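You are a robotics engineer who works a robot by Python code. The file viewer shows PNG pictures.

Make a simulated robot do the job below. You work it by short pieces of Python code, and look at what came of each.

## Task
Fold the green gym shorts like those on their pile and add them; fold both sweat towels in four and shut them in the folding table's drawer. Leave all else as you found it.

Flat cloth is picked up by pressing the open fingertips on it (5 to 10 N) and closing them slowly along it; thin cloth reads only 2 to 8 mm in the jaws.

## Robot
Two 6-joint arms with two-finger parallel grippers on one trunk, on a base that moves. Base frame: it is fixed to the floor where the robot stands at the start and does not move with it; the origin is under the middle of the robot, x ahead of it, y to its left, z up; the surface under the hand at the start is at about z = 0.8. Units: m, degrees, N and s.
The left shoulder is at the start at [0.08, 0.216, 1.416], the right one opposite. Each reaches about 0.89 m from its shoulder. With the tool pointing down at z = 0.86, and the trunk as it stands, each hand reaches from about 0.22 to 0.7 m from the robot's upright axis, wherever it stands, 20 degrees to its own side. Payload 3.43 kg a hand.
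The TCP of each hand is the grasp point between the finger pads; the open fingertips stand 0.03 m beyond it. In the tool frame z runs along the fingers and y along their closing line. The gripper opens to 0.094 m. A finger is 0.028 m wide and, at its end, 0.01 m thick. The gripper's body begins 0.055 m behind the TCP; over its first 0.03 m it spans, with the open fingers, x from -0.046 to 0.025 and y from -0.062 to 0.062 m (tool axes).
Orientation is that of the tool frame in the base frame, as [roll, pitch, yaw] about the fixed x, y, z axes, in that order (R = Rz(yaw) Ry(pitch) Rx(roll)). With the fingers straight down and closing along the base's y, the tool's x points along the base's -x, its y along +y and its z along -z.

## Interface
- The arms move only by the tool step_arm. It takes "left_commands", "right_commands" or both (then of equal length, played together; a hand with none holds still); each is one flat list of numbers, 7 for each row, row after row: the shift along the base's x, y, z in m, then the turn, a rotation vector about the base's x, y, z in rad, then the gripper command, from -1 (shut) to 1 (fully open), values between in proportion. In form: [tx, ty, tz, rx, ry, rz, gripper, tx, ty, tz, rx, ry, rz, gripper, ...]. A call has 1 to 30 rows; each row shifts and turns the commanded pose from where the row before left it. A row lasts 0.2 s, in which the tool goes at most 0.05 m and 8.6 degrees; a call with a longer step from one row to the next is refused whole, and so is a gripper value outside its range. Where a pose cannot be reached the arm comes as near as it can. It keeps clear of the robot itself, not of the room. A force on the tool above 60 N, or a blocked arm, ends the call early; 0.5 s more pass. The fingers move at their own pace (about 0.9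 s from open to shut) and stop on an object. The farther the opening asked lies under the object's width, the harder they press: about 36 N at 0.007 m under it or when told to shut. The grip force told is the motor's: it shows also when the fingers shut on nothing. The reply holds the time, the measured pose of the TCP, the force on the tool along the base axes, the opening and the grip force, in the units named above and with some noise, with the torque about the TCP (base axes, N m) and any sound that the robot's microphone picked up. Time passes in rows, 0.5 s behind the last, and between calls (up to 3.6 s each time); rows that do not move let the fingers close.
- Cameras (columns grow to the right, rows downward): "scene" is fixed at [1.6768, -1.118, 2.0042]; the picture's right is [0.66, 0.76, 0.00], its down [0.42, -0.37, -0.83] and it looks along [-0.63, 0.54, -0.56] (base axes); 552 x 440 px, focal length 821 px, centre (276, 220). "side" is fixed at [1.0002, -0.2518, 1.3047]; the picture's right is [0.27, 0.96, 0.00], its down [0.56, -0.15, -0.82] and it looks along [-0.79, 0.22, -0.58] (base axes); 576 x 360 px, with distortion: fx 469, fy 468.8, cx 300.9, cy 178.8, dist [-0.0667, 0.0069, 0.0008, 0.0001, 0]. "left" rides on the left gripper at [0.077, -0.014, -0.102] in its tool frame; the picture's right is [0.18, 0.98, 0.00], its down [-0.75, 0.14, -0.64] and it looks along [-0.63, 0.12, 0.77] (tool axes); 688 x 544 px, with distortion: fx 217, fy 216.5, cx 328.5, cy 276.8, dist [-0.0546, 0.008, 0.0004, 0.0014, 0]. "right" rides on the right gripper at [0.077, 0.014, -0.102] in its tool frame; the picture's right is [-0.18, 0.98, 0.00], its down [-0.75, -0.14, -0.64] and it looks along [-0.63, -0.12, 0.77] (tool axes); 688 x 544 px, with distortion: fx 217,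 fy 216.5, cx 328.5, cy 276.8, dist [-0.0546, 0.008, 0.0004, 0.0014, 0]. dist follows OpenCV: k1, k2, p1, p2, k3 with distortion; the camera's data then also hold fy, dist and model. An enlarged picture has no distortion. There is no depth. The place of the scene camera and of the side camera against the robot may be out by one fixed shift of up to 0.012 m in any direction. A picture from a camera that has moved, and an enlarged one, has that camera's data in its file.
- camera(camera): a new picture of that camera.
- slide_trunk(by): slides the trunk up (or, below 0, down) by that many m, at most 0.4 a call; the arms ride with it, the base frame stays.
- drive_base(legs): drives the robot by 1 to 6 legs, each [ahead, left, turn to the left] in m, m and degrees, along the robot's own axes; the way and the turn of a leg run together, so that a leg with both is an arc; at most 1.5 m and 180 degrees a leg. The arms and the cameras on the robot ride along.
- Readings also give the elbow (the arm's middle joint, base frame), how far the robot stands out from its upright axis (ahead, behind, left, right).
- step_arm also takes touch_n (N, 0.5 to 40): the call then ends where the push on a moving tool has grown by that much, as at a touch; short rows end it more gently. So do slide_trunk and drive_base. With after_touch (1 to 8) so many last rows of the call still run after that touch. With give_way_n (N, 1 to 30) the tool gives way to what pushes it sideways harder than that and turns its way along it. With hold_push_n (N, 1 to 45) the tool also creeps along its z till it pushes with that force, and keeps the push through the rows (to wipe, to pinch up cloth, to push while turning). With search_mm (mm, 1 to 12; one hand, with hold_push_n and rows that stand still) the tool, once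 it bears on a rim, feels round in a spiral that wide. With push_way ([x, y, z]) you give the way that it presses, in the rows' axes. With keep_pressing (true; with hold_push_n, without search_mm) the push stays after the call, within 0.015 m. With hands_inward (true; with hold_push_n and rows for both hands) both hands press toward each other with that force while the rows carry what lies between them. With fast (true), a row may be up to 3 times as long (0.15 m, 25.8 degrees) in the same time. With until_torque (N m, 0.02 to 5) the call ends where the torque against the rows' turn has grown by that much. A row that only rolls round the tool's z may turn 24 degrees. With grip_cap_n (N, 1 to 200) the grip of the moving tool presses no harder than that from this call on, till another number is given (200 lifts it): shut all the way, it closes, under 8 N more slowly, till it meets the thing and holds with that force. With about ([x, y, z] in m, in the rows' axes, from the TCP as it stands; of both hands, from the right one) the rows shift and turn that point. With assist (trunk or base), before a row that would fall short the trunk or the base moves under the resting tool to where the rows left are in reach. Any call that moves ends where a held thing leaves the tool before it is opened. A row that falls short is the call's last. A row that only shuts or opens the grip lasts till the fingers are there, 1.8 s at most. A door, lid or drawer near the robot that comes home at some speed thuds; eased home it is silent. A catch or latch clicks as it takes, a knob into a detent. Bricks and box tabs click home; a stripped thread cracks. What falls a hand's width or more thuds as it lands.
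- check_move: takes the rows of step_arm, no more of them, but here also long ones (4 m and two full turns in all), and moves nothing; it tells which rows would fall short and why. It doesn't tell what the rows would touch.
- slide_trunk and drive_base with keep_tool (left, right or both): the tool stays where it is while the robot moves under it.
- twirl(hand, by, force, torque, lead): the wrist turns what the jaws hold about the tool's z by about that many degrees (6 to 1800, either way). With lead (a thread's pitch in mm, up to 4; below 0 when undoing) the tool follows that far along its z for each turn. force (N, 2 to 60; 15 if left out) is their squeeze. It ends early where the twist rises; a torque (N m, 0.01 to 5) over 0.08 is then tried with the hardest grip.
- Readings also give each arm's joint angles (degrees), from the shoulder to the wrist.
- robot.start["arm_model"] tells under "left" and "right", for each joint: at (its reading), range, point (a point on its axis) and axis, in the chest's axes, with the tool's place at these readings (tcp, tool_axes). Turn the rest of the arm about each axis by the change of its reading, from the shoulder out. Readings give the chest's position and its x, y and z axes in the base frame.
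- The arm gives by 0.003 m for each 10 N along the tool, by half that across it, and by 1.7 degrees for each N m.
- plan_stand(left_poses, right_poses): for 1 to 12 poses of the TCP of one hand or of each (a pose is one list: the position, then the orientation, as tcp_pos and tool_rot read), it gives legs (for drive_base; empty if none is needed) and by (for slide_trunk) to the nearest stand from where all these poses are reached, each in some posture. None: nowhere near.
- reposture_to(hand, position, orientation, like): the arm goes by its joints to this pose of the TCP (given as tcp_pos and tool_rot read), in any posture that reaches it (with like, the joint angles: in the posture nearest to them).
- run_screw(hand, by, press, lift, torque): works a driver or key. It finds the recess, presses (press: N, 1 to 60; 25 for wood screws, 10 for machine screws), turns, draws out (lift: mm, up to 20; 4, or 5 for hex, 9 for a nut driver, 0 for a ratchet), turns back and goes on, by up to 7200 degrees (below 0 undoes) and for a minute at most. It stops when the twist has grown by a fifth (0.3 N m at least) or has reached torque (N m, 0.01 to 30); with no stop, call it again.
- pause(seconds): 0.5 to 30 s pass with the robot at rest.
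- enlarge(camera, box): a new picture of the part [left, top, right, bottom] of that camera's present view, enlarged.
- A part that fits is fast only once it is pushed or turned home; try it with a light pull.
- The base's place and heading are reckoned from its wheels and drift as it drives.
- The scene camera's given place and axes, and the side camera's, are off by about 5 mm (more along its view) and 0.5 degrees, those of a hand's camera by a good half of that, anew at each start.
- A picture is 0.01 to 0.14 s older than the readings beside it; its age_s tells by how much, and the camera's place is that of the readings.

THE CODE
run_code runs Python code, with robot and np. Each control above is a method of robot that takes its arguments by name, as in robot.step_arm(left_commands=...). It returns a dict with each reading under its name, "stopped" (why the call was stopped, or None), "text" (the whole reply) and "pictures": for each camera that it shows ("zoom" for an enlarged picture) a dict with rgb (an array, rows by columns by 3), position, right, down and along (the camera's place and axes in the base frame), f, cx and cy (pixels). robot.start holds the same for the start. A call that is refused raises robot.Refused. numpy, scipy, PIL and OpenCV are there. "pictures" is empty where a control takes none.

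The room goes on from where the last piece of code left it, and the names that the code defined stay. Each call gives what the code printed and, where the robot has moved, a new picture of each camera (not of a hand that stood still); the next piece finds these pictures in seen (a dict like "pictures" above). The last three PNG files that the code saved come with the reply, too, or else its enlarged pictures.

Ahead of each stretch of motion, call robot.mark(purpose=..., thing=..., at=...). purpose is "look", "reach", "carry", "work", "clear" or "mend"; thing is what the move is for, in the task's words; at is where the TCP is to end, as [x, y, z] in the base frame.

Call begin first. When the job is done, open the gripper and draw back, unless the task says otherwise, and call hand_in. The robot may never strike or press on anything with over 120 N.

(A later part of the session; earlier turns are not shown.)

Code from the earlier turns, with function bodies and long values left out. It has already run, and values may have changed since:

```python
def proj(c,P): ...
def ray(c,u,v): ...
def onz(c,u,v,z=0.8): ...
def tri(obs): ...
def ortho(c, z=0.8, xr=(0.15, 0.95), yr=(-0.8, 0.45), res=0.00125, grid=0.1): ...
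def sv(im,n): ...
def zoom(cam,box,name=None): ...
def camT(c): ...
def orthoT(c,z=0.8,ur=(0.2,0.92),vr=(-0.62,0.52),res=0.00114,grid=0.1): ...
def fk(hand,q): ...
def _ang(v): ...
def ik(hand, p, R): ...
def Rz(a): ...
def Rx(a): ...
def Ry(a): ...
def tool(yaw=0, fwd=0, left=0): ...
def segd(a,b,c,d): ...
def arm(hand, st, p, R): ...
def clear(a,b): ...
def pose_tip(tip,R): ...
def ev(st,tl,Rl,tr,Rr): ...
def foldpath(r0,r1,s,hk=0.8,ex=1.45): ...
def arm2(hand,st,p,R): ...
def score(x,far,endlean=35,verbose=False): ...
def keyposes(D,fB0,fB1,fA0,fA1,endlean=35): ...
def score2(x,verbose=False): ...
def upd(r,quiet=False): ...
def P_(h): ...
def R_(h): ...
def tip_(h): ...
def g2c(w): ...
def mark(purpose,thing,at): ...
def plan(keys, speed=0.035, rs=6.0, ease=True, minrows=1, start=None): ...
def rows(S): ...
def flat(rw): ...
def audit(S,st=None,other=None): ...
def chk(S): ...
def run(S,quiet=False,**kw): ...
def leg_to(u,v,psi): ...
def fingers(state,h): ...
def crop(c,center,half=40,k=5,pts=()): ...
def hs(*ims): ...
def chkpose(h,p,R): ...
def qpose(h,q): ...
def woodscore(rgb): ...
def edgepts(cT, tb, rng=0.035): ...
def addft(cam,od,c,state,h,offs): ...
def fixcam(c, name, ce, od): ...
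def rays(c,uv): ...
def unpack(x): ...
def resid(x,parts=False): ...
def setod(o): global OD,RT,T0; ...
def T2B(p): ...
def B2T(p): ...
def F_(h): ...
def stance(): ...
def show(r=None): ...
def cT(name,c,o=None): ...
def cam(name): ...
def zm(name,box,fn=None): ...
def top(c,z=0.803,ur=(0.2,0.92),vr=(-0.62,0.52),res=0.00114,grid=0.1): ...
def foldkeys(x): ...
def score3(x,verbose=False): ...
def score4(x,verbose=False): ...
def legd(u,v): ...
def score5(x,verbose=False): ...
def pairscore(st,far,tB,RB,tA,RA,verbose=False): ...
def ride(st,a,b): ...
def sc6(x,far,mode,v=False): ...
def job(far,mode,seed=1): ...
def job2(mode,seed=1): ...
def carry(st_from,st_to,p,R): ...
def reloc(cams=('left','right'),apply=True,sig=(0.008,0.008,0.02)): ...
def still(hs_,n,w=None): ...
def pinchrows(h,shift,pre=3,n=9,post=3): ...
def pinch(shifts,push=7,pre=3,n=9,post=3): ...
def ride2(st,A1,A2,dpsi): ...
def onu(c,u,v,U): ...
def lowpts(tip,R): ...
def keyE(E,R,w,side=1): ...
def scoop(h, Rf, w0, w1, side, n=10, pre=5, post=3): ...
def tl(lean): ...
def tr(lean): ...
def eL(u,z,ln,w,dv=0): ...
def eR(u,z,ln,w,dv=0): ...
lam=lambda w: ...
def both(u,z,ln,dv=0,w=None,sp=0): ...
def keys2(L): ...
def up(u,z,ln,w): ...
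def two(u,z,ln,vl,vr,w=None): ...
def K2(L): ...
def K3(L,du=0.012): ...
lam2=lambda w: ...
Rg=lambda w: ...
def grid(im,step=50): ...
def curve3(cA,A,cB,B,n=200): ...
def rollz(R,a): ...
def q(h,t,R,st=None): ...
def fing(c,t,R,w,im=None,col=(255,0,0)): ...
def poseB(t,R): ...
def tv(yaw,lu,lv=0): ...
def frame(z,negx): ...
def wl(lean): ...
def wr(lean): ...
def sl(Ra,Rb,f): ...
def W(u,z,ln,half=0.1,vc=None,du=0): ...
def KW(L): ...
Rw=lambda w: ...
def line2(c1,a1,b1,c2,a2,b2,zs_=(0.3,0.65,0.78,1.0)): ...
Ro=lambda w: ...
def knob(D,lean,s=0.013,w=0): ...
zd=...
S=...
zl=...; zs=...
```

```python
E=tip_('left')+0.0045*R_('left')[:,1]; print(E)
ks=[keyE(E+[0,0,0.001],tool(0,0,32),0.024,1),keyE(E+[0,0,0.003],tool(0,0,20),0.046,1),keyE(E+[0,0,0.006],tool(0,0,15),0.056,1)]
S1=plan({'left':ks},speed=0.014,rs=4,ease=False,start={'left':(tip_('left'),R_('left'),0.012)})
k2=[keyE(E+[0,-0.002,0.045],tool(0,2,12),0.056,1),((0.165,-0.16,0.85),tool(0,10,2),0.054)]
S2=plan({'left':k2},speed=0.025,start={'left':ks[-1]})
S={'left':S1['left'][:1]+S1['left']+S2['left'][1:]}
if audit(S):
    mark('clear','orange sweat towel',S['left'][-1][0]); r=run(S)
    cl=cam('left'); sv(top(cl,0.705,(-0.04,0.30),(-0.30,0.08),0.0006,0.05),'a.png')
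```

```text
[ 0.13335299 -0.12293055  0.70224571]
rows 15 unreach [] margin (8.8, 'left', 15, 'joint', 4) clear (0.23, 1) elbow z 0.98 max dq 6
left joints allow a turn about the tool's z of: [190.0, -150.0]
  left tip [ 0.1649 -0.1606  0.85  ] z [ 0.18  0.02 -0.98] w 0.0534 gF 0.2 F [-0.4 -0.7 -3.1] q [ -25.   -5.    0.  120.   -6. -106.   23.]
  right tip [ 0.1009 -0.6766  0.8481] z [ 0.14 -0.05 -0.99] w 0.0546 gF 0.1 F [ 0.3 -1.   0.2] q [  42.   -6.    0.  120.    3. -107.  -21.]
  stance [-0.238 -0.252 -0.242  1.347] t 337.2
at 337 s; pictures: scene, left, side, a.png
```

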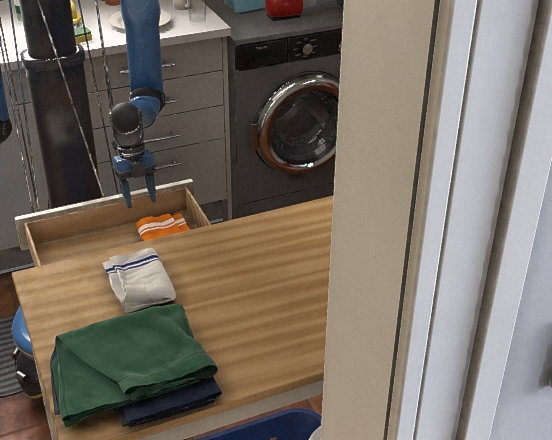

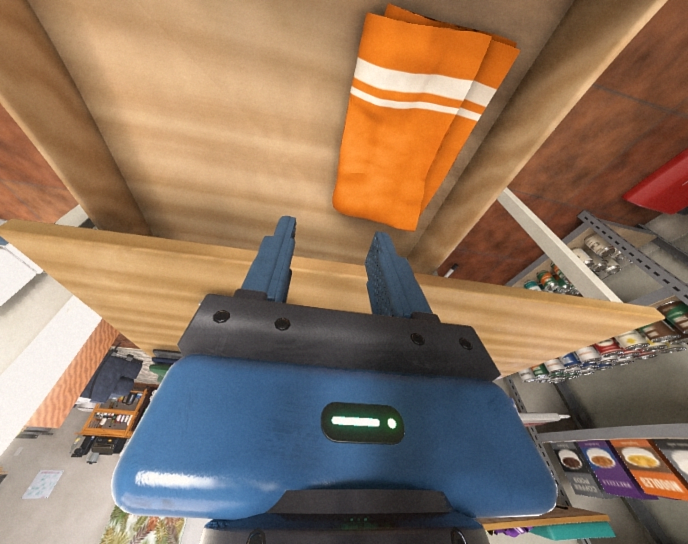

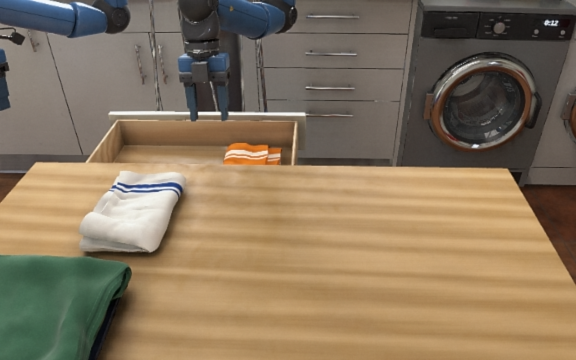

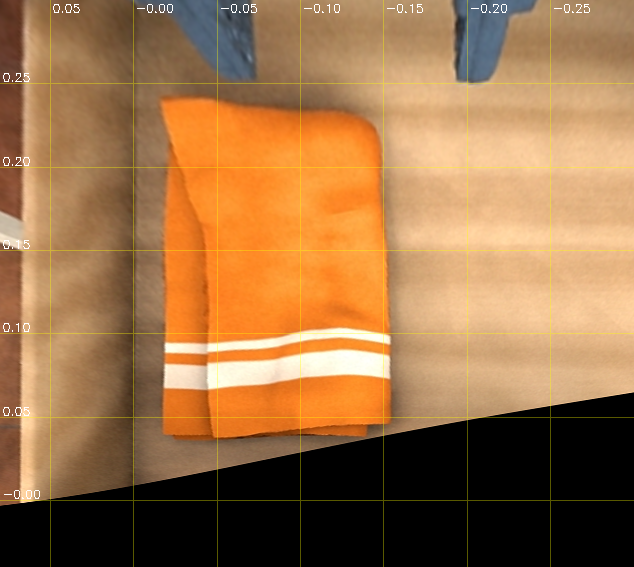

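```python
reloc()
Ro=lambda w:tool(-1,2,-lam(w))
w0=0.052; E=np.array([0.431,-0.163,0.8048])
S=plan({'left':[((0.29,-0.172,0.885),tool(0,7,-7),0.053),((0.40,-0.183,0.882),tool(-1,3,-14),0.052),keyE(E+[0,0.001,0.035],Ro(w0),w0,1)]},speed=0.035)
if audit(S):
    mark('reach','white sweat towel, fold edge',S['left'][-1][0]); r=run(S)
    cl=cam('left'); zd=zm('side',[60,140,240,270]); t,R,_=keyE(E,Ro(w0),w0,1)
    zl=zm('left',[150,20,480,290]); sv(hs(fing(zl,t,R,w0),fing(zd,t,R,w0),top(cl,0.815,(0.28,0.60),(-0.36,-0.08),0.0007,0.05)),'a.png')
```

```text
reloc {'left': {'n': 0, 'f': 0, 'l': 14, 'r': 19}, 'right': {'n': 0, 'f': 0, 'l': 0, 'r': 0}} med res 0.13 shift [ 0.     -0.0008  0.3416  0.    ]
rows 10 unreach [] margin (5.8, 'left', 3, 'joint', 4) clear (0.28, 0) elbow z 0.98 max dq 11
left joints allow a turn about the tool's z of: [180.0, -160.0]
  left tip [ 0.4308 -0.1869  0.8464] z [ 0.03 -0.26 -0.97] w 0.0534 gF 0.0 F [ 1.2 -0.4  1.3] q [ -9.  42.   0.  49.  15. -87.   8.]
  right tip [ 0.1037 -0.6755  0.8479] z [ 0.13 -0.05 -0.99] w 0.0546 gF 0.1 F [ 0.6 -1.4  0.3] q [  42.   -6.    0.  120.    3. -107.  -21.]
  stance [-0.238 -0.253  0.1    1.347] t 339.7
at 340 s; pictures: scene, left, side, a.png
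```

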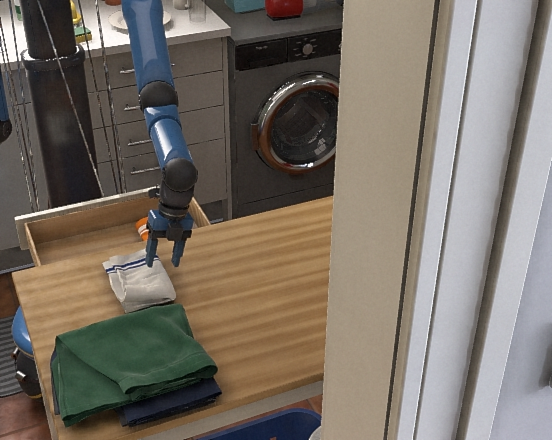

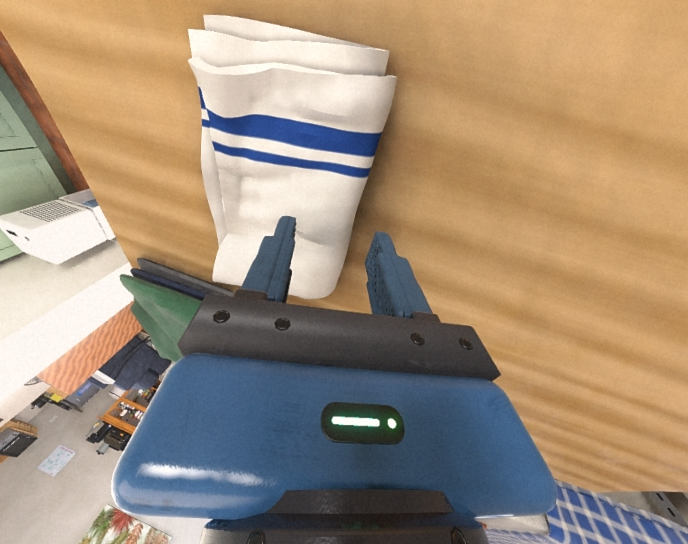

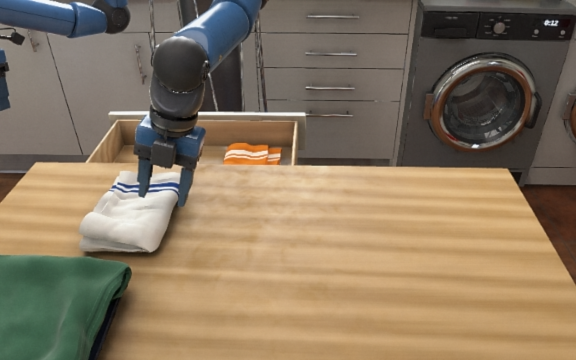

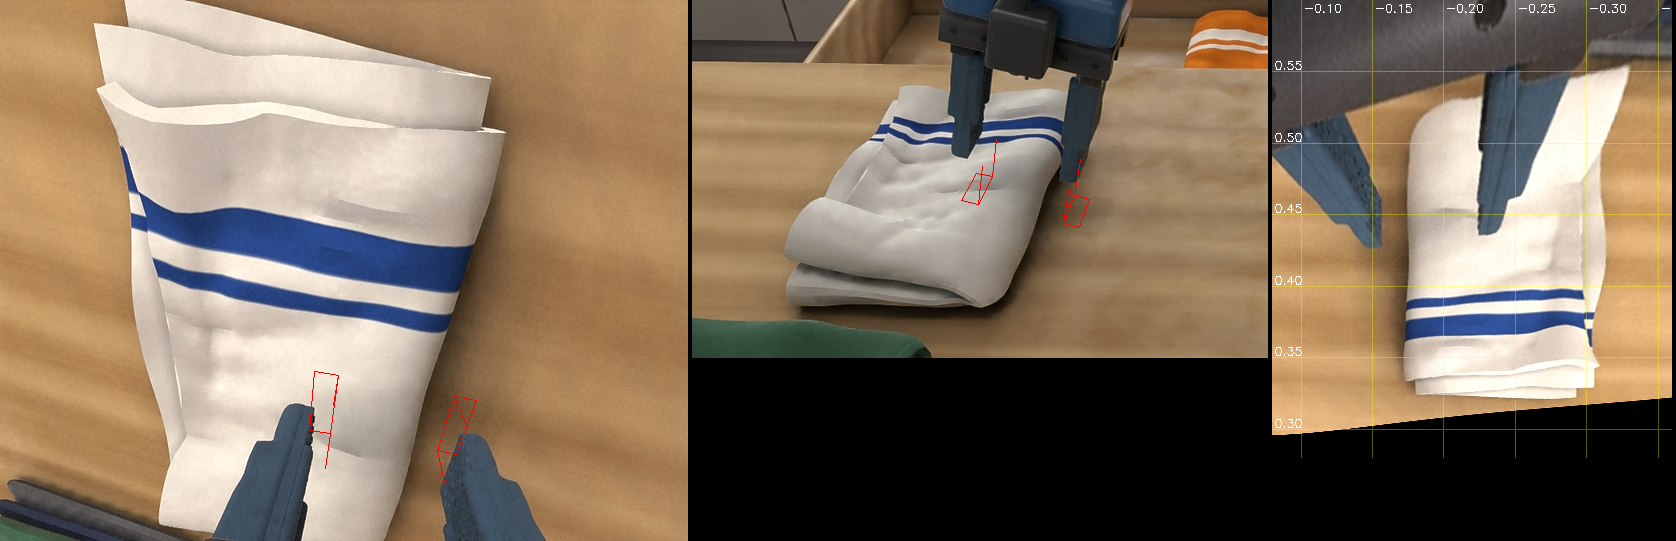

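```python
E=np.array([0.430,-0.166,0.8048])
S=plan({'left':[keyE(E,Ro(w0),w0,1)]},speed=0.014)
if audit(S):
    r=run(S,quiet=True); show(r)
    if not r['stopped']:
        S={'left':scoop('left',Ro,0.053,0.02,-1,n=8,pre=4,post=3)}
        if audit(S): r=run(S,hold_push_n=7,push_way=[0,0,-1])
    zl=zm('left',[150,20,480,290]); zd=zm('side',[60,140,240,270]); zs=zm('scene',[85,215,215,325]); sv(hs(zl['rgb'],zd['rgb'],zs['rgb']),'a.png')
```

```text
rows 4 unreach [] margin (27.7, 'left', 0, 'joint', 4) clear (0.306, 4) elbow z 1.1 max dq 3
left joints allow a turn about the tool's z of: [170.0, -160.0]
  left tip [ 0.4301 -0.1911  0.812 ] z [ 0.03 -0.27 -0.96] w 0.0534 gF 0.1 F [-0.7 -0.3  1.9] q [ -9.  43.   0.  40.  16. -80.   6.]
  right tip [ 0.1036 -0.6754  0.848 ] z [ 0.13 -0.05 -0.99] w 0.0546 gF 0.1 F [ 0.4 -1.2  0.5] q [  42.   -6.    0.  120.    3. -107.  -21.]
  stance [-0.238 -0.253  0.1    1.347] t 340.7
rows 15 unreach [] margin (27.6, 'left', 12, 'joint', 2) clear (0.306, 4) elbow z 1.11 max dq 6
left joints allow a turn about the tool's z of: [160.0, -180.0]
  left tip [ 0.4293 -0.2082  0.8114] z [ 0.03 -0.58 -0.81] w 0.0088 gF 36.1 F [1.6 1.1 7.1] q [ -4.  46.   0.  29.  37. -74.  -7.]
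  right tip [ 0.103  -0.6753  0.848 ] z [ 0.14 -0.04 -0.99] w 0.0546 gF 0.0 F [-0.2 -2.1  0.4] q [  42.   -6.    0.  120.    3. -107.  -21.]
  stance [-0.238 -0.253  0.1    1.347] t 344.3
at 344 s; pictures: scene, left, side, a.png
```

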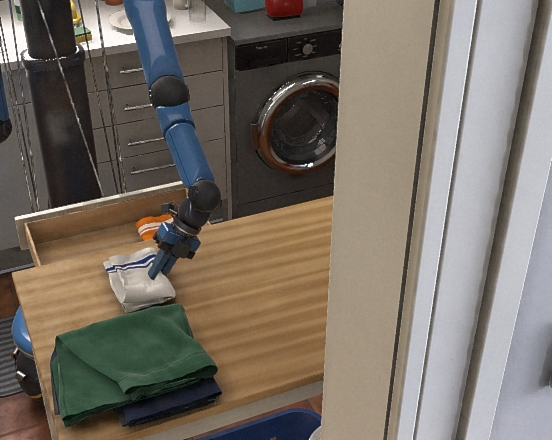

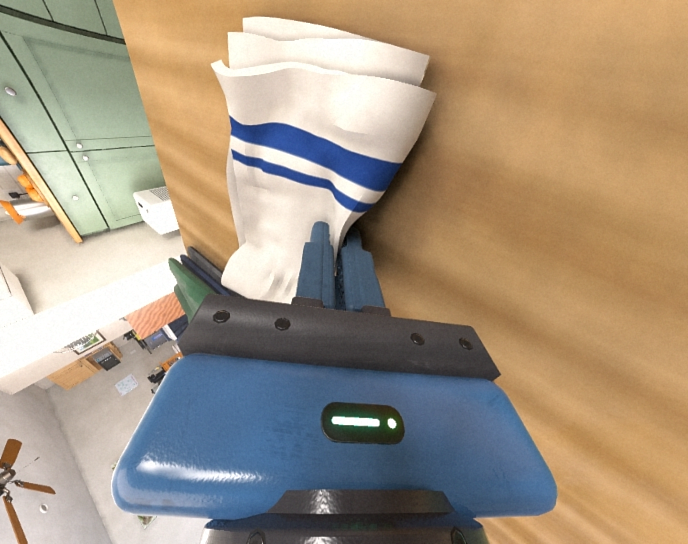

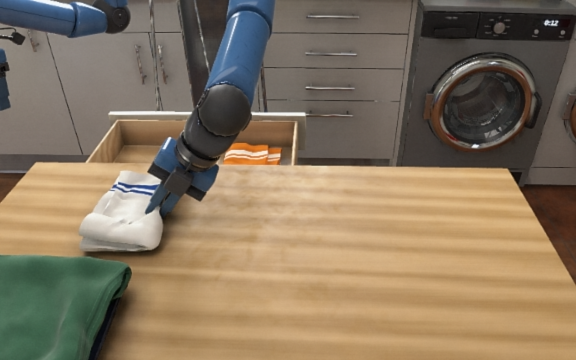

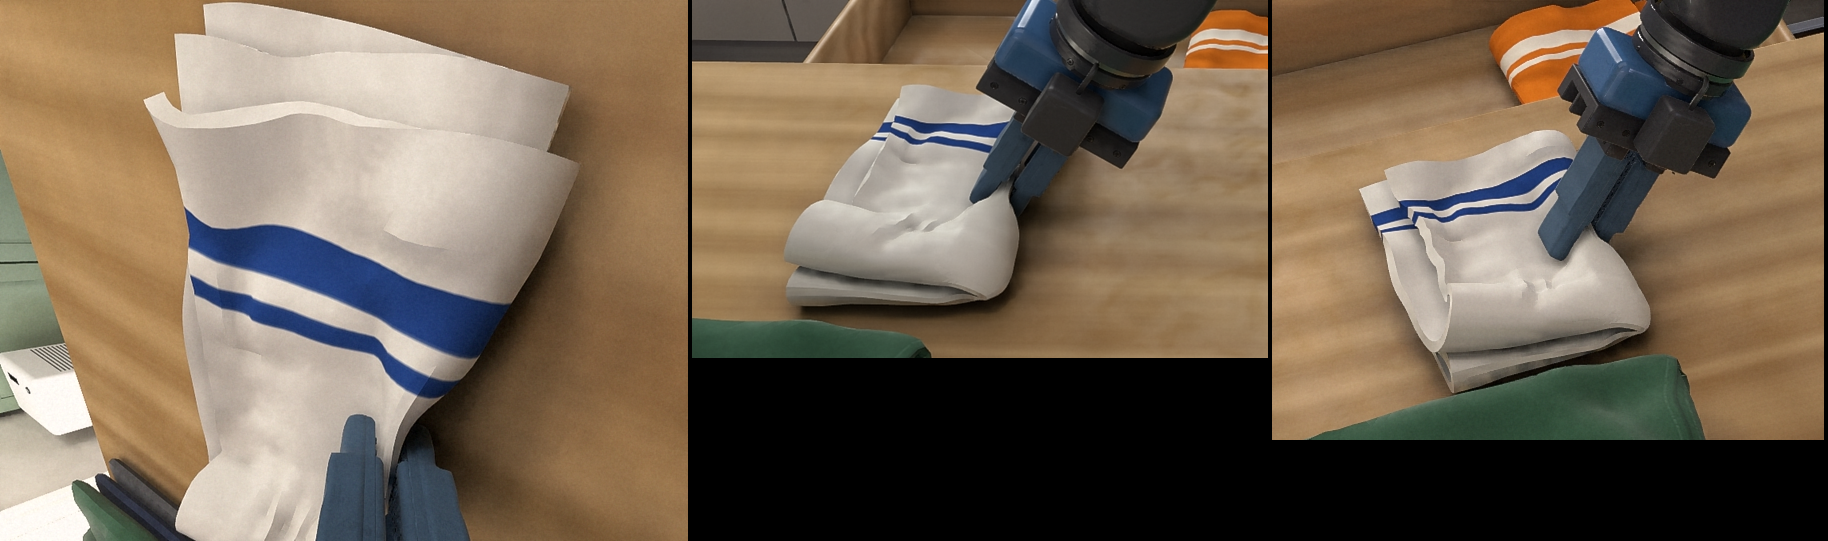

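```python
S=plan({'left':[((0.425,-0.218,0.865),tool(-1,2,-37),0),((0.395,-0.26,0.95),tool(0,3,-40),0),((0.25,-0.41,0.962),tool(0,3,-40),0),((0.145,-0.505,0.925),tool(0,2,-40),0),((0.132,-0.522,0.835),tool(0,1,-41),0)]},speed=0.024)
ok=audit(S); txt=robot.check_move(left_commands=flat(rows(S['left'])))['text']; print(txt)
if ok and 'every row' in txt:
    mark('carry','white sweat towel',S['left'][-1][0]); r=run(S)
```

```text
rows 27 unreach [] margin (5.7, 'left', 26, 'joint', 0) clear (0.083, 23) elbow z 1.0 max dq 8
every row is in reach
left joints allow a turn about the tool's z of: [210.0, -120.0]
  left tip [ 0.132  -0.5214  0.8324] z [ 0.02 -0.65 -0.76] w 0.0085 gF 34.7 F [ 3.8 -0.8  3.8] q [-50.  13.   0.  85.  27. -67.  46.]
  right tip [ 0.1035 -0.6755  0.8477] z [ 0.14 -0.04 -0.99] w 0.0546 gF 0.0 F [-0.4 -2.1  0.8] q [  42.   -6.    0.  120.    3. -107.  -21.]
  stance [-0.238 -0.253  0.1    1.347] t 350.2
at 350 s; pictures: scene, left, side
```

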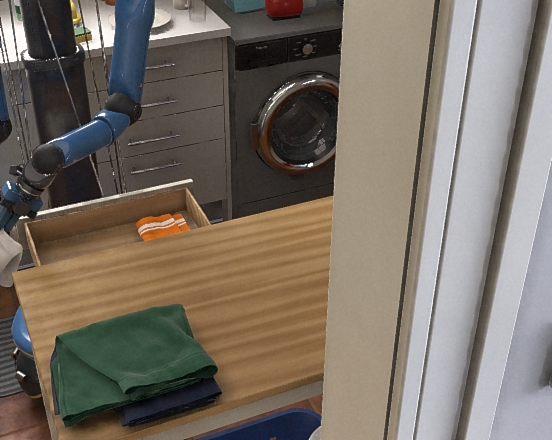

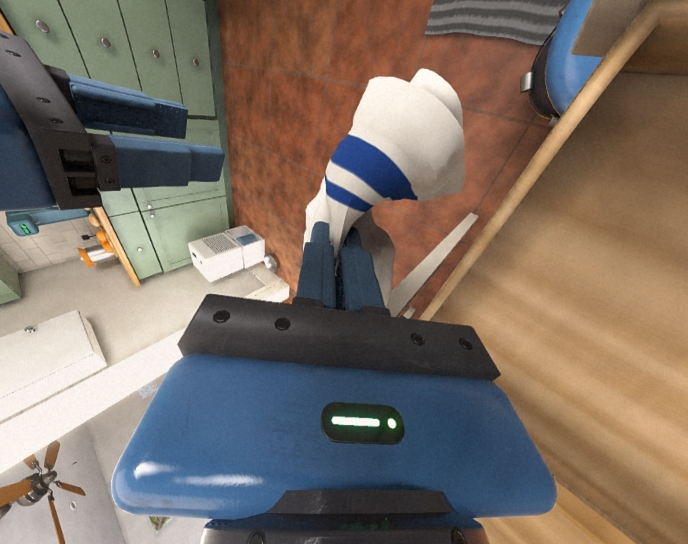

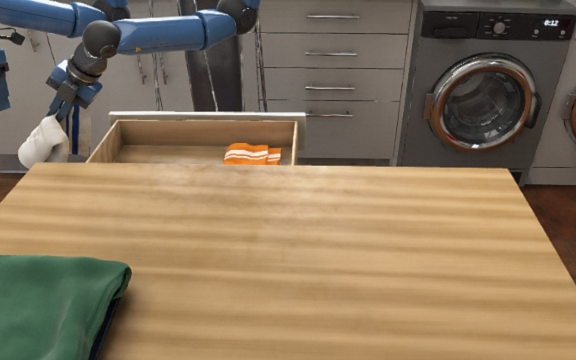

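```python
cr=cam('right'); cl=cam('left'); zd=zm('side',[0,90,130,180]); zs=zm('scene',[0,200,90,300]); sv(hs(grid(cr['rgb']),grid(zd['rgb']),grid(zs['rgb'])),'a.png')
print('wall',onz(cl,645,8,0.759),onz(cl,420,318,0.759),onz(cl,655,20,0.759),onz(cl,429,320,0.759))
zl=zm('left',[280,50,500,300]); sv(grid(zl['rgb']),'b.png')
```

```text
wall [-0.00402727 -0.44151737  0.759     ] [ 0.2043682  -0.44195649  0.759     ] [-0.0008706  -0.43576966  0.759     ] [ 0.20002601 -0.43423008  0.759     ]
at 351 s; pictures: a.png, b.png
```

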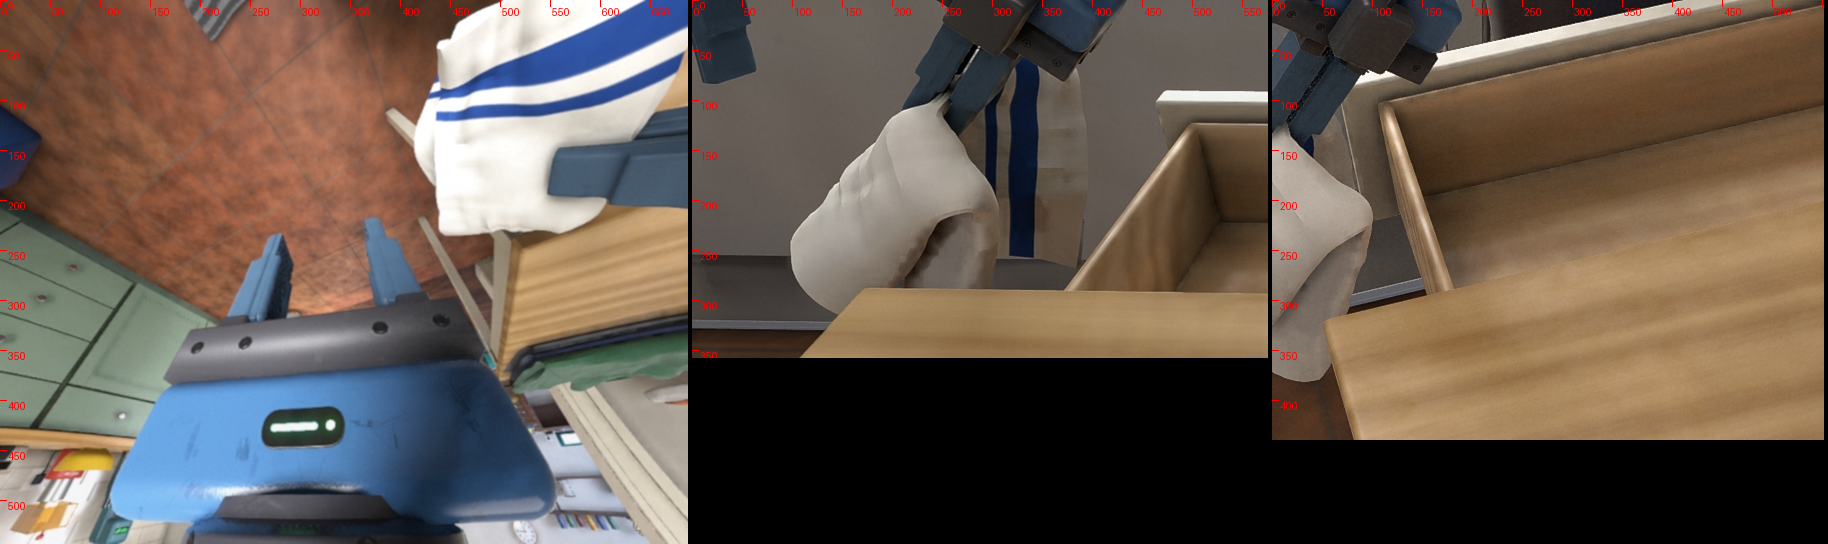

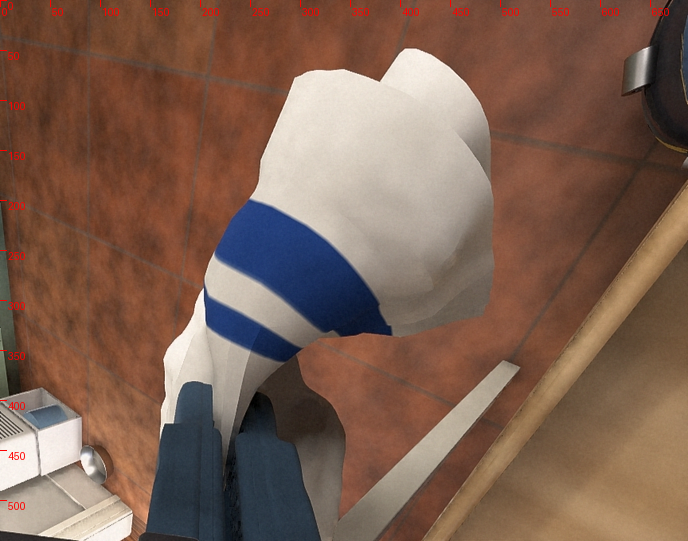

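```python
print(tri([(zd,383,266),(zl,488,314)]),tri([(zd,342,257),(zl,390,335)]),tri([(zd,392,100),(zl,490,195)]))
```

```text
(array([ 0.09547675, -0.48044588,  0.70751569]), [0.006516982388885495, 0.006516982388885514]) (array([ 0.11123052, -0.50419049,  0.72361103]), [0.0017088197907170852, 0.0017088197907172051]) (array([ 0.05183556, -0.47579669,  0.8000675 ]), [0.0009457450768838728, 0.0009457450768838855])
at 351 s; pictures: none, as the robot has not moved
```

```python
S=plan({'left':[((0.132,-0.47,0.815),tool(0,0,-42),0),((0.132,-0.41,0.802),tool(0,0,-42),0),((0.132,-0.368,0.784),tool(0,0,-41),0)]},speed=0.013)
if audit(S):
    mark('carry','white sweat towel into the drawer',S['left'][-1][0]); r=run(S)
    zs=zm('scene',[0,175,120,275]); zd=zm('side',[40,70,200,175]); zl=zm('left',[150,20,500,300]); cr=cam('right'); sv(hs(zl['rgb'],zs['rgb'],zd['rgb']),'a.png'); sv(cr['rgb'],'b.png')
```

```text
rows 14 unreach [] margin (5.8, 'left', 0, 'joint', 0) clear (0.097, 0) elbow z 0.98 max dq 2
left joints allow a turn about the tool's z of: [200.0, -140.0]
  left tip [ 0.1316 -0.3681  0.7845] z [ 0.   -0.66 -0.75] w 0.0085 gF 34.6 F [ 1.3 -1.7  4. ] q [-32.  -2.   0.  95.  36. -72.  27.]
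  right tip [ 0.1034 -0.6753  0.8478] z [ 0.14 -0.04 -0.99] w 0.0546 gF 0.0 F [-0.5 -1.9  0.8] q [  42.   -6.    0.  120.    3. -107.  -21.]
  stance [-0.238 -0.253  0.1    1.347] t 353.7
at 354 s; pictures: scene, left, side, a.png, b.png
```

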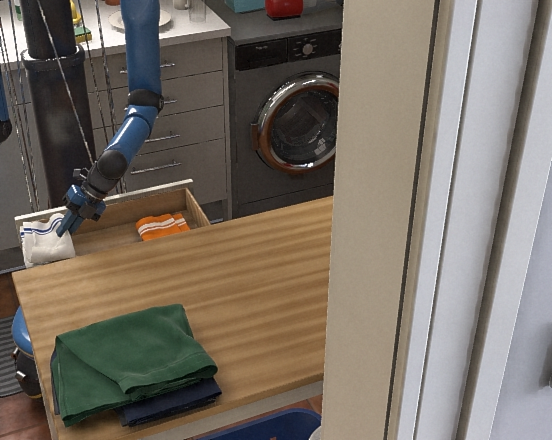

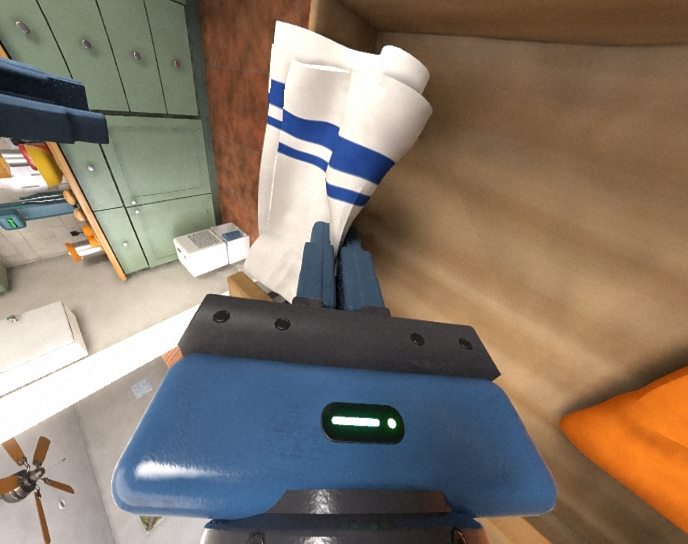

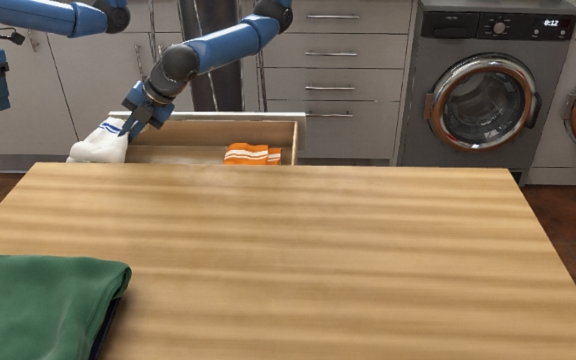

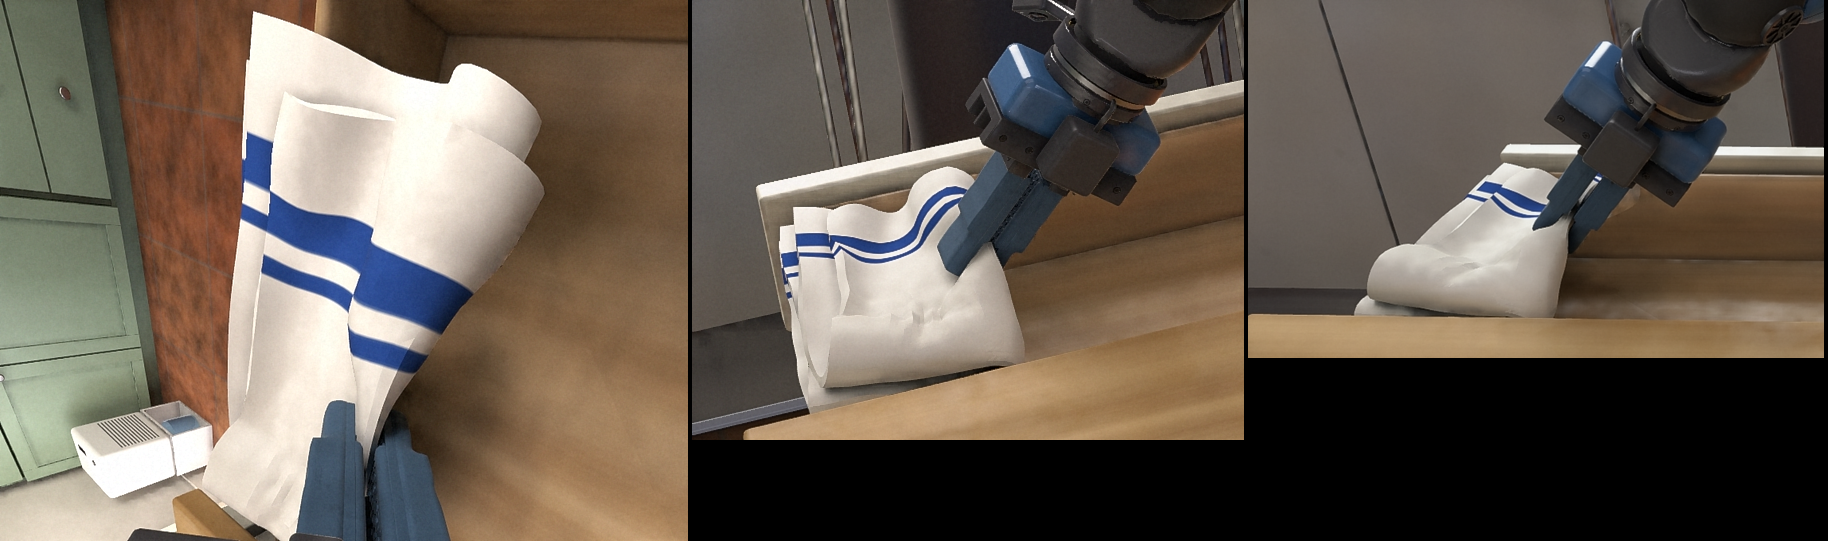

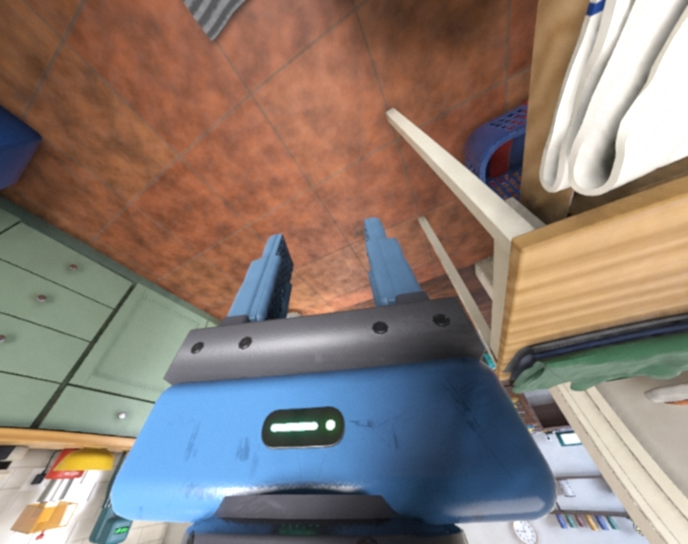

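```python
S=plan({'left':[((0.133,-0.357,0.745),tool(0,0,-41),0),((0.133,-0.341,0.712),tool(0,0,-41),0),((0.133,-0.316,0.702),tool(0,0,-40),0),((0.133,-0.289,0.699),tool(0,0,-38),0)]},speed=0.012)
if audit(S):
    r=run(S)
    zs=zm('scene',[10,175,150,280]); zl=zm('left',[130,0,500,300]); sv(hs(zl['rgb'],zs['rgb']),'a.png')
```

```text
rows 12 unreach [] margin (23.5, 'left', 0, 'joint', 0) clear (0.213, 0) elbow z 0.98 max dq 2
left joints allow a turn about the tool's z of: [180.0, -160.0]
  left tip [ 0.133  -0.2898  0.7   ] z [-0.   -0.62 -0.78] w 0.0085 gF 35.5 F [ 2.2 -3.5  5.1] q [-21.  -5.   0.  83.  39. -68.   9.]
  right tip [ 0.1032 -0.6754  0.8478] z [ 0.14 -0.04 -0.99] w 0.0546 gF 0.1 F [-0.3 -1.9  0.8] q [  42.   -6.    0.  120.    3. -107.  -21.]
  stance [-0.238 -0.253  0.1    1.347] t 356.5
at 357 s; pictures: scene, left, side, a.png
```

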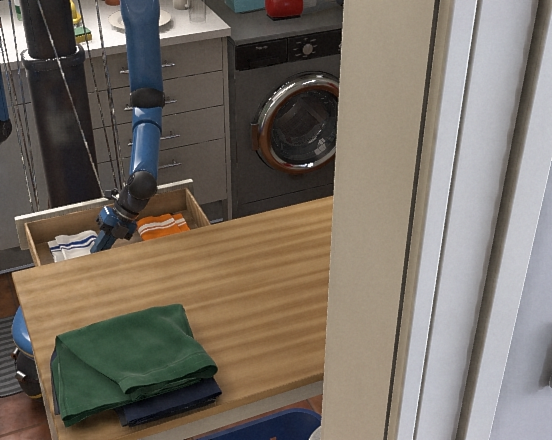

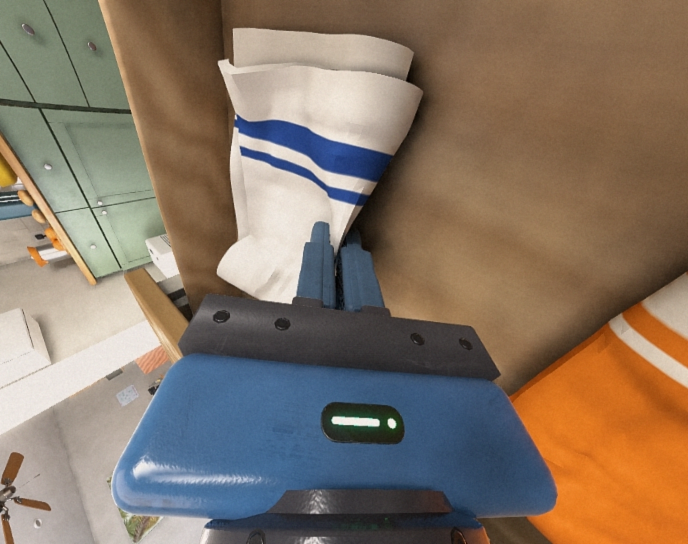

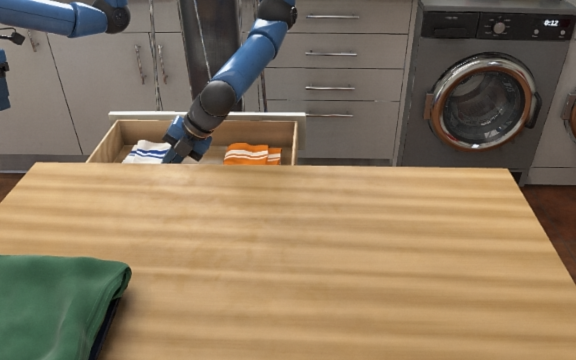

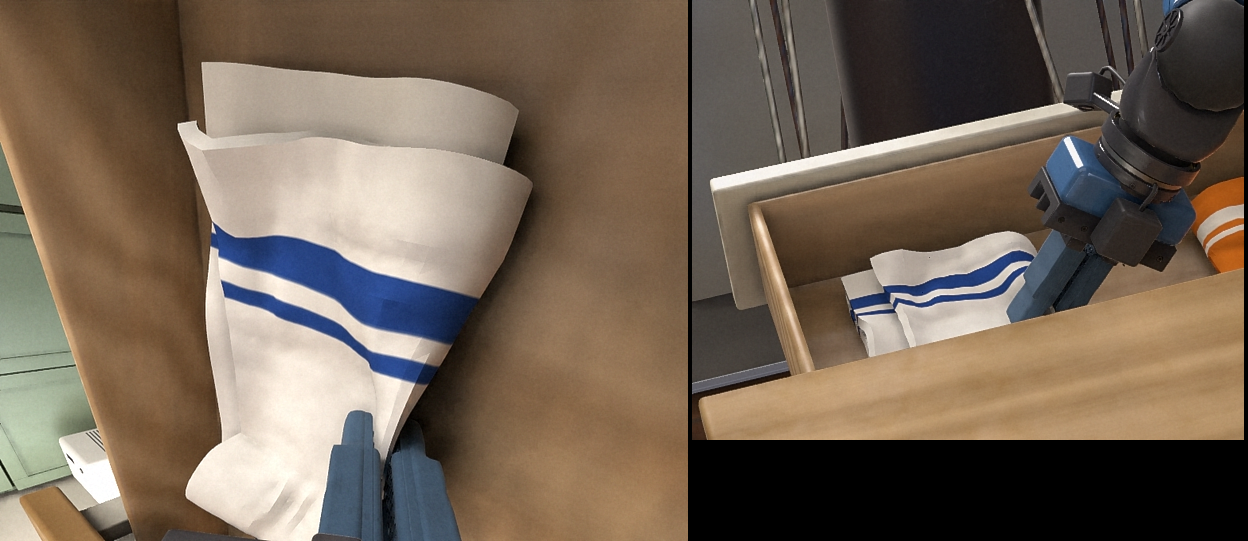

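```python
E=tip_('left')-0.0045*R_('left')[:,1]
ks=[keyE(E+[0,0,0.001],tool(0,0,-32),0.024,-1),keyE(E+[0,0,0.003],tool(0,0,-20),0.046,-1),keyE(E+[0,0,0.006],tool(0,0,-15),0.056,-1)]
S1=plan({'left':ks},speed=0.014,rs=4,ease=False,start={'left':(tip_('left'),R_('left'),0.012)})
k2=[keyE(E+[0,0.002,0.05],tool(0,2,-12),0.056,-1),((0.12,-0.24,0.86),tool(0,8,-2),0.056)]
S2=plan({'left':k2},speed=0.025,start={'left':ks[-1]})
S={'left':S1['left'][:1]+S1['left']+S2['left'][1:]}
if audit(S):
    mark('clear','white sweat towel',S['left'][-1][0]); r=run(S)
    cl=cam('left'); sv(top(cl,0.705,(-0.04,0.30),(-0.48,0.06),0.0006,0.05),'a.png')
    zr=zm('right',[540,0,688,220]); zs=zm('scene',[10,175,220,280]); sv(hs(grid(zr['rgb']),zs['rgb']),'b.png')
```

```text
rows 15 unreach [] margin (5.9, 'left', 15, 'joint', 4) clear (0.209, 15) elbow z 0.98 max dq 5
left joints allow a turn about the tool's z of: [210.0, -130.0]
  left tip [ 0.12   -0.2396  0.8591] z [ 0.14 -0.03 -0.99] w 0.0564 gF 0.0 F [ 3.5  0.2 -1.1] q [ -40.   -3.    0.  120.   -4. -109.   38.]
  right tip [ 0.1034 -0.6753  0.8478] z [ 0.14 -0.04 -0.99] w 0.0546 gF 0.1 F [-0.5 -1.9  0.2] q [  42.   -6.    0.  120.    3. -107.  -21.]
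  stance [-0.238 -0.253  0.1    1.347] t 360.1
at 360 s; pictures: scene, left, side, a.png, b.png
```

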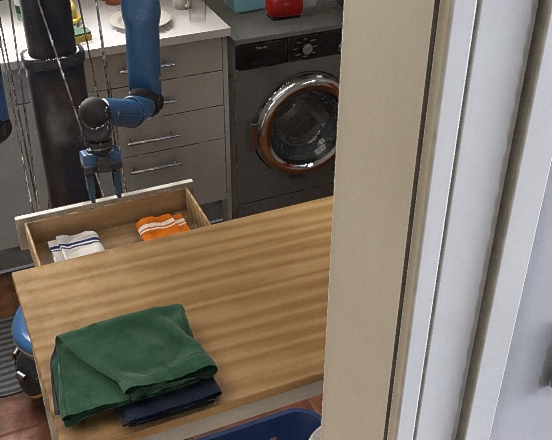

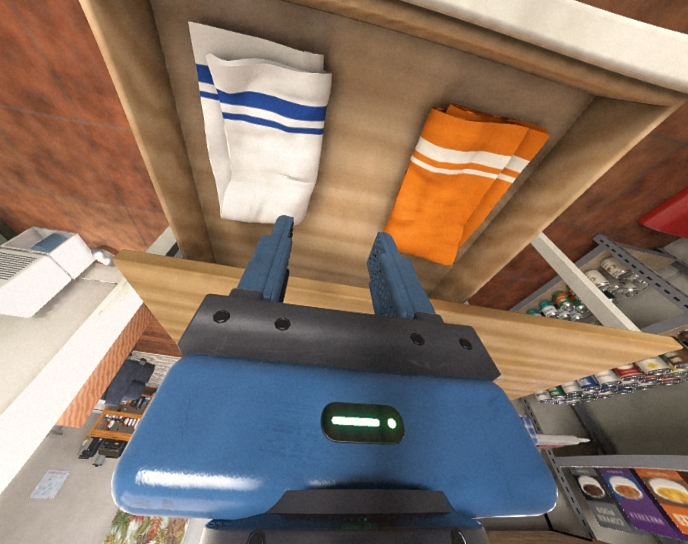

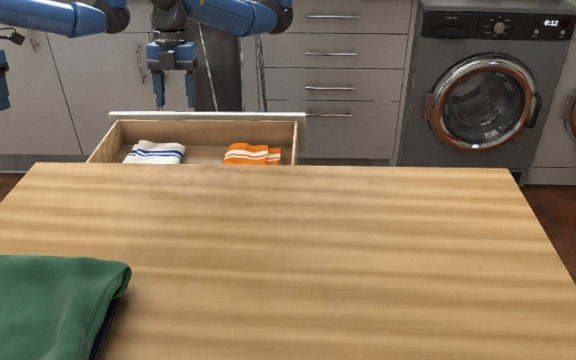

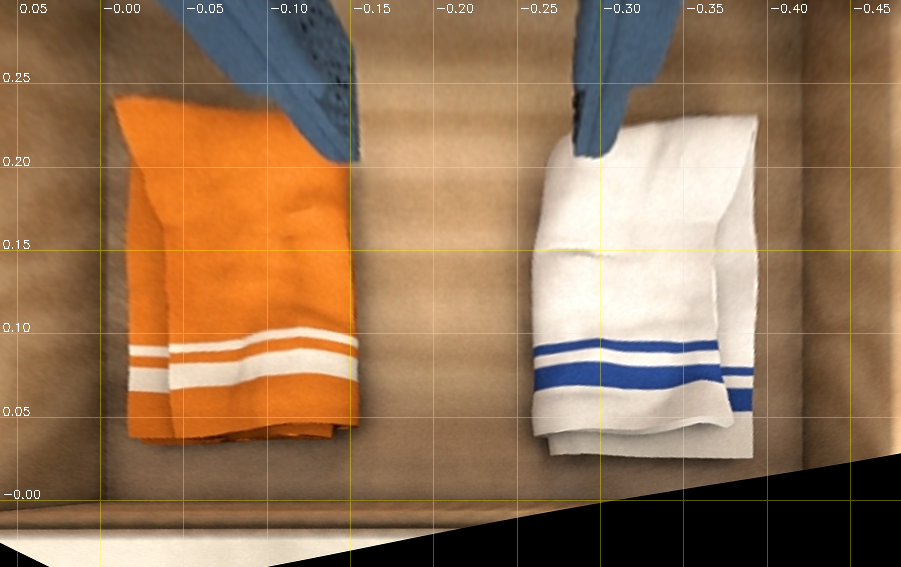

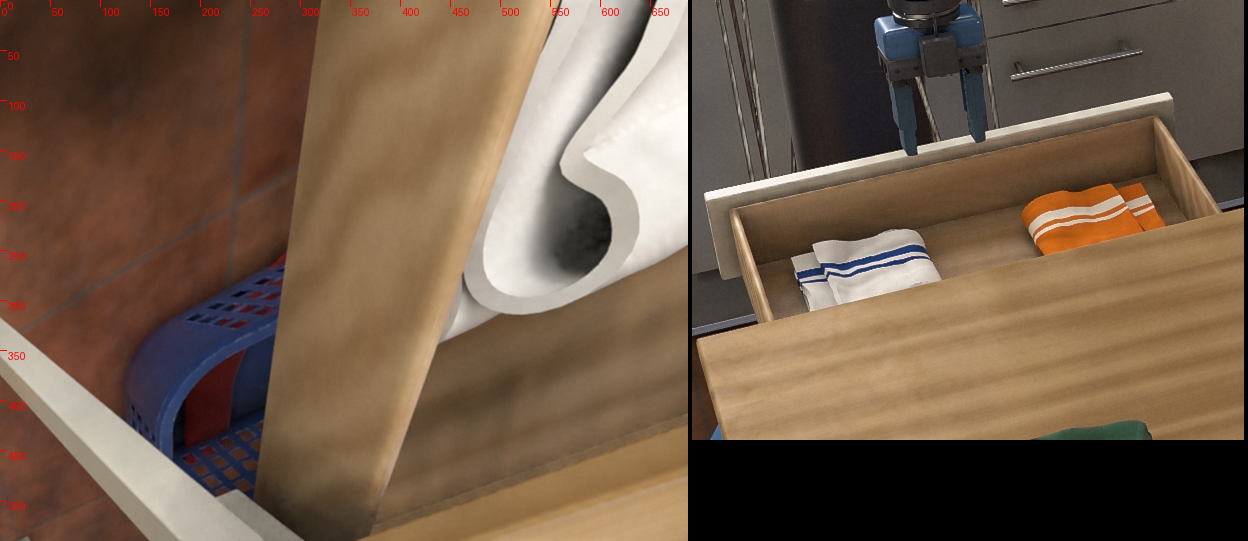

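```python
def onv(c,a,b,v):
    d=ray(c,a,b); return c['position']+d*(v-c['position'][1])/d[1]
for v in (-0.375,-0.385): print([onv(zr,a,b,v).round(3) for a,b in [(638,215),(600,290),(520,313),(465,270),(585,152)]])
zl=zm('left',[170,130,480,280]); sv(grid(zl['rgb']),'a.png')
KN=np.array([0.252,-0.2115,0.719])
for st in [(-0.36,-0.29,0,1.347),(-0.36,-0.25,0,1.347)]:
    print(st,[q('left',*knob(D,l)[:2],st) for D,l in [(0.30,22),(0.2,28),(0.07,40),(0,42)]])
```

```text
[array([ 0.178, -0.375,  0.745]), array([ 0.202, -0.375,  0.746]), array([ 0.216, -0.375,  0.722]), array([ 0.204, -0.375,  0.691]), array([ 0.161, -0.375,  0.72 ])]
[array([ 0.172, -0.385,  0.754]), array([ 0.195, -0.385,  0.755]), array([ 0.208, -0.385,  0.732]), array([ 0.197, -0.385,  0.702]), array([ 0.155, -0.385,  0.729])]
(-0.36, -0.29, 0, 1.347) [([-43.0, -23.0, 0.0, 106.0, -16.0, -67.0, 47.0], 12.4, [-0.36, -0.0, 1.0]), ([-31.0, -13.0, 0.0, 97.0, -16.0, -60.0, 36.0], 24.0, [-0.32, -0.05, 0.99]), ([-23.0, 1.0, 0.0, 78.0, -22.0, -44.0, 34.0], 31.8, [-0.24, -0.09, 0.99]), ([-20.0, 12.0, 0.0, 64.0, -22.0, -37.0, 33.0], 35.3, [-0.18, -0.11, 1.0])]
(-0.36, -0.25, 0, 1.347) [([-50.0, -19.0, 0.0, 103.0, -18.0, -71.0, 54.0], 5.1, [-0.33, 0.03, 0.99]), ([-38.0, -10.0, 0.0, 94.0, -19.0, -63.0, 43.0], 17.2, [-0.3, -0.02, 0.98]), ([-29.0, 4.0, 0.0, 75.0, -26.0, -45.0, 42.0], 26.0, [-0.23, -0.06, 0.99]), ([-25.0, 15.0, 0.0, 60.0, -27.0, -38.0, 41.0], 30.2, [-0.16, -0.09, 1.01])]
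at 360 s; pictures: a.png
```

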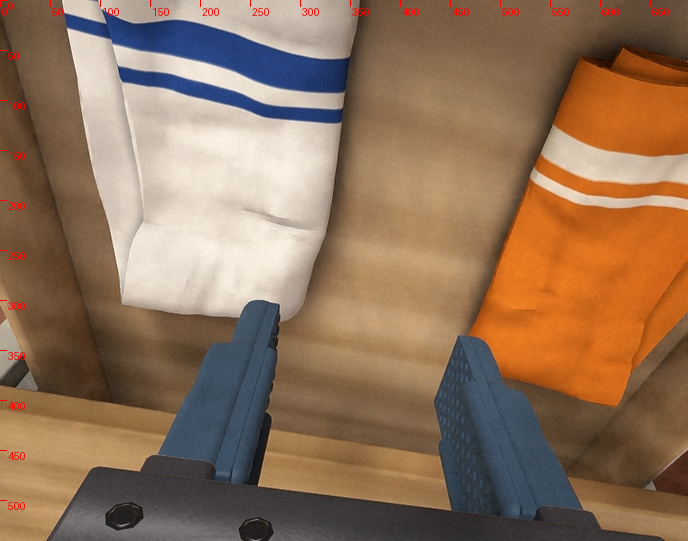

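```python
print(tri([(zl,143,222),(zr,585,152)]))
curve3(zl,[(135,240),(128,270),(122,300)],zr,[(585,152),(620,175),(638,215),(630,260),(600,292),(560,308),(520,313)])
```

```text
(array([ 0.16485011, -0.36725998,  0.71154457]), [0.0008446723266029483, 0.0008446723266028258])
(135, 240) [ 0.1696 -0.3683  0.7235] 0.0 [610. 168.]
(128, 270) [ 0.181  -0.3687  0.7382] 0.0 [636. 210.]
(122, 300) [ 0.1972 -0.372   0.7461] 0.0 [620. 270.]
at 360 s; pictures: none, as the robot has not moved
```

```python
Rp=tool(0,10,-6)
S=plan({'left':[((0.168,-0.325,0.785),Rp,0.036),((0.180,-0.337,0.735),Rp,0.034),((0.186,-0.337,0.712),Rp,0.034),((0.200,-0.337,0.708),Rp,0.034),((0.196,-0.335,0.745),Rp,0.034),((0.13,-0.29,0.85),tool(0,10,-3),0.045)]},speed=0.022)
if audit(S):
    mark('work','white sweat towel, pat the corner flat',(0.195,-0.334,0.738)); r=run(S)
    zr=zm('right',[540,0,688,220]); zl=zm('left',[170,30,480,280]); sv(hs(grid(zr['rgb']),grid(zl['rgb'])),'b.png')
```

```text
rows 19 unreach [] margin (5.7, 'left', 0, 'joint', 4) clear (0.177, 19) elbow z 0.98 max dq 6
left joints allow a turn about the tool's z of: [210.0, -120.0]
  left tip [ 0.1302 -0.2901  0.8501] z [ 0.18 -0.05 -0.98] w 0.0437 gF 0.2 F [ 3.4 -0.   1.3] q [ -45.    1.    0.  113.   -5. -105.   43.]
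  right tip [ 0.1033 -0.6754  0.8478] z [ 0.14 -0.04 -0.99] w 0.0546 gF 0.0 F [-0.3 -1.9  0.2] q [  42.   -6.    0.  120.    3. -107.  -21.]
  stance [-0.238 -0.253  0.1    1.347] t 364.3
at 364 s; pictures: scene, left, side, b.png
```

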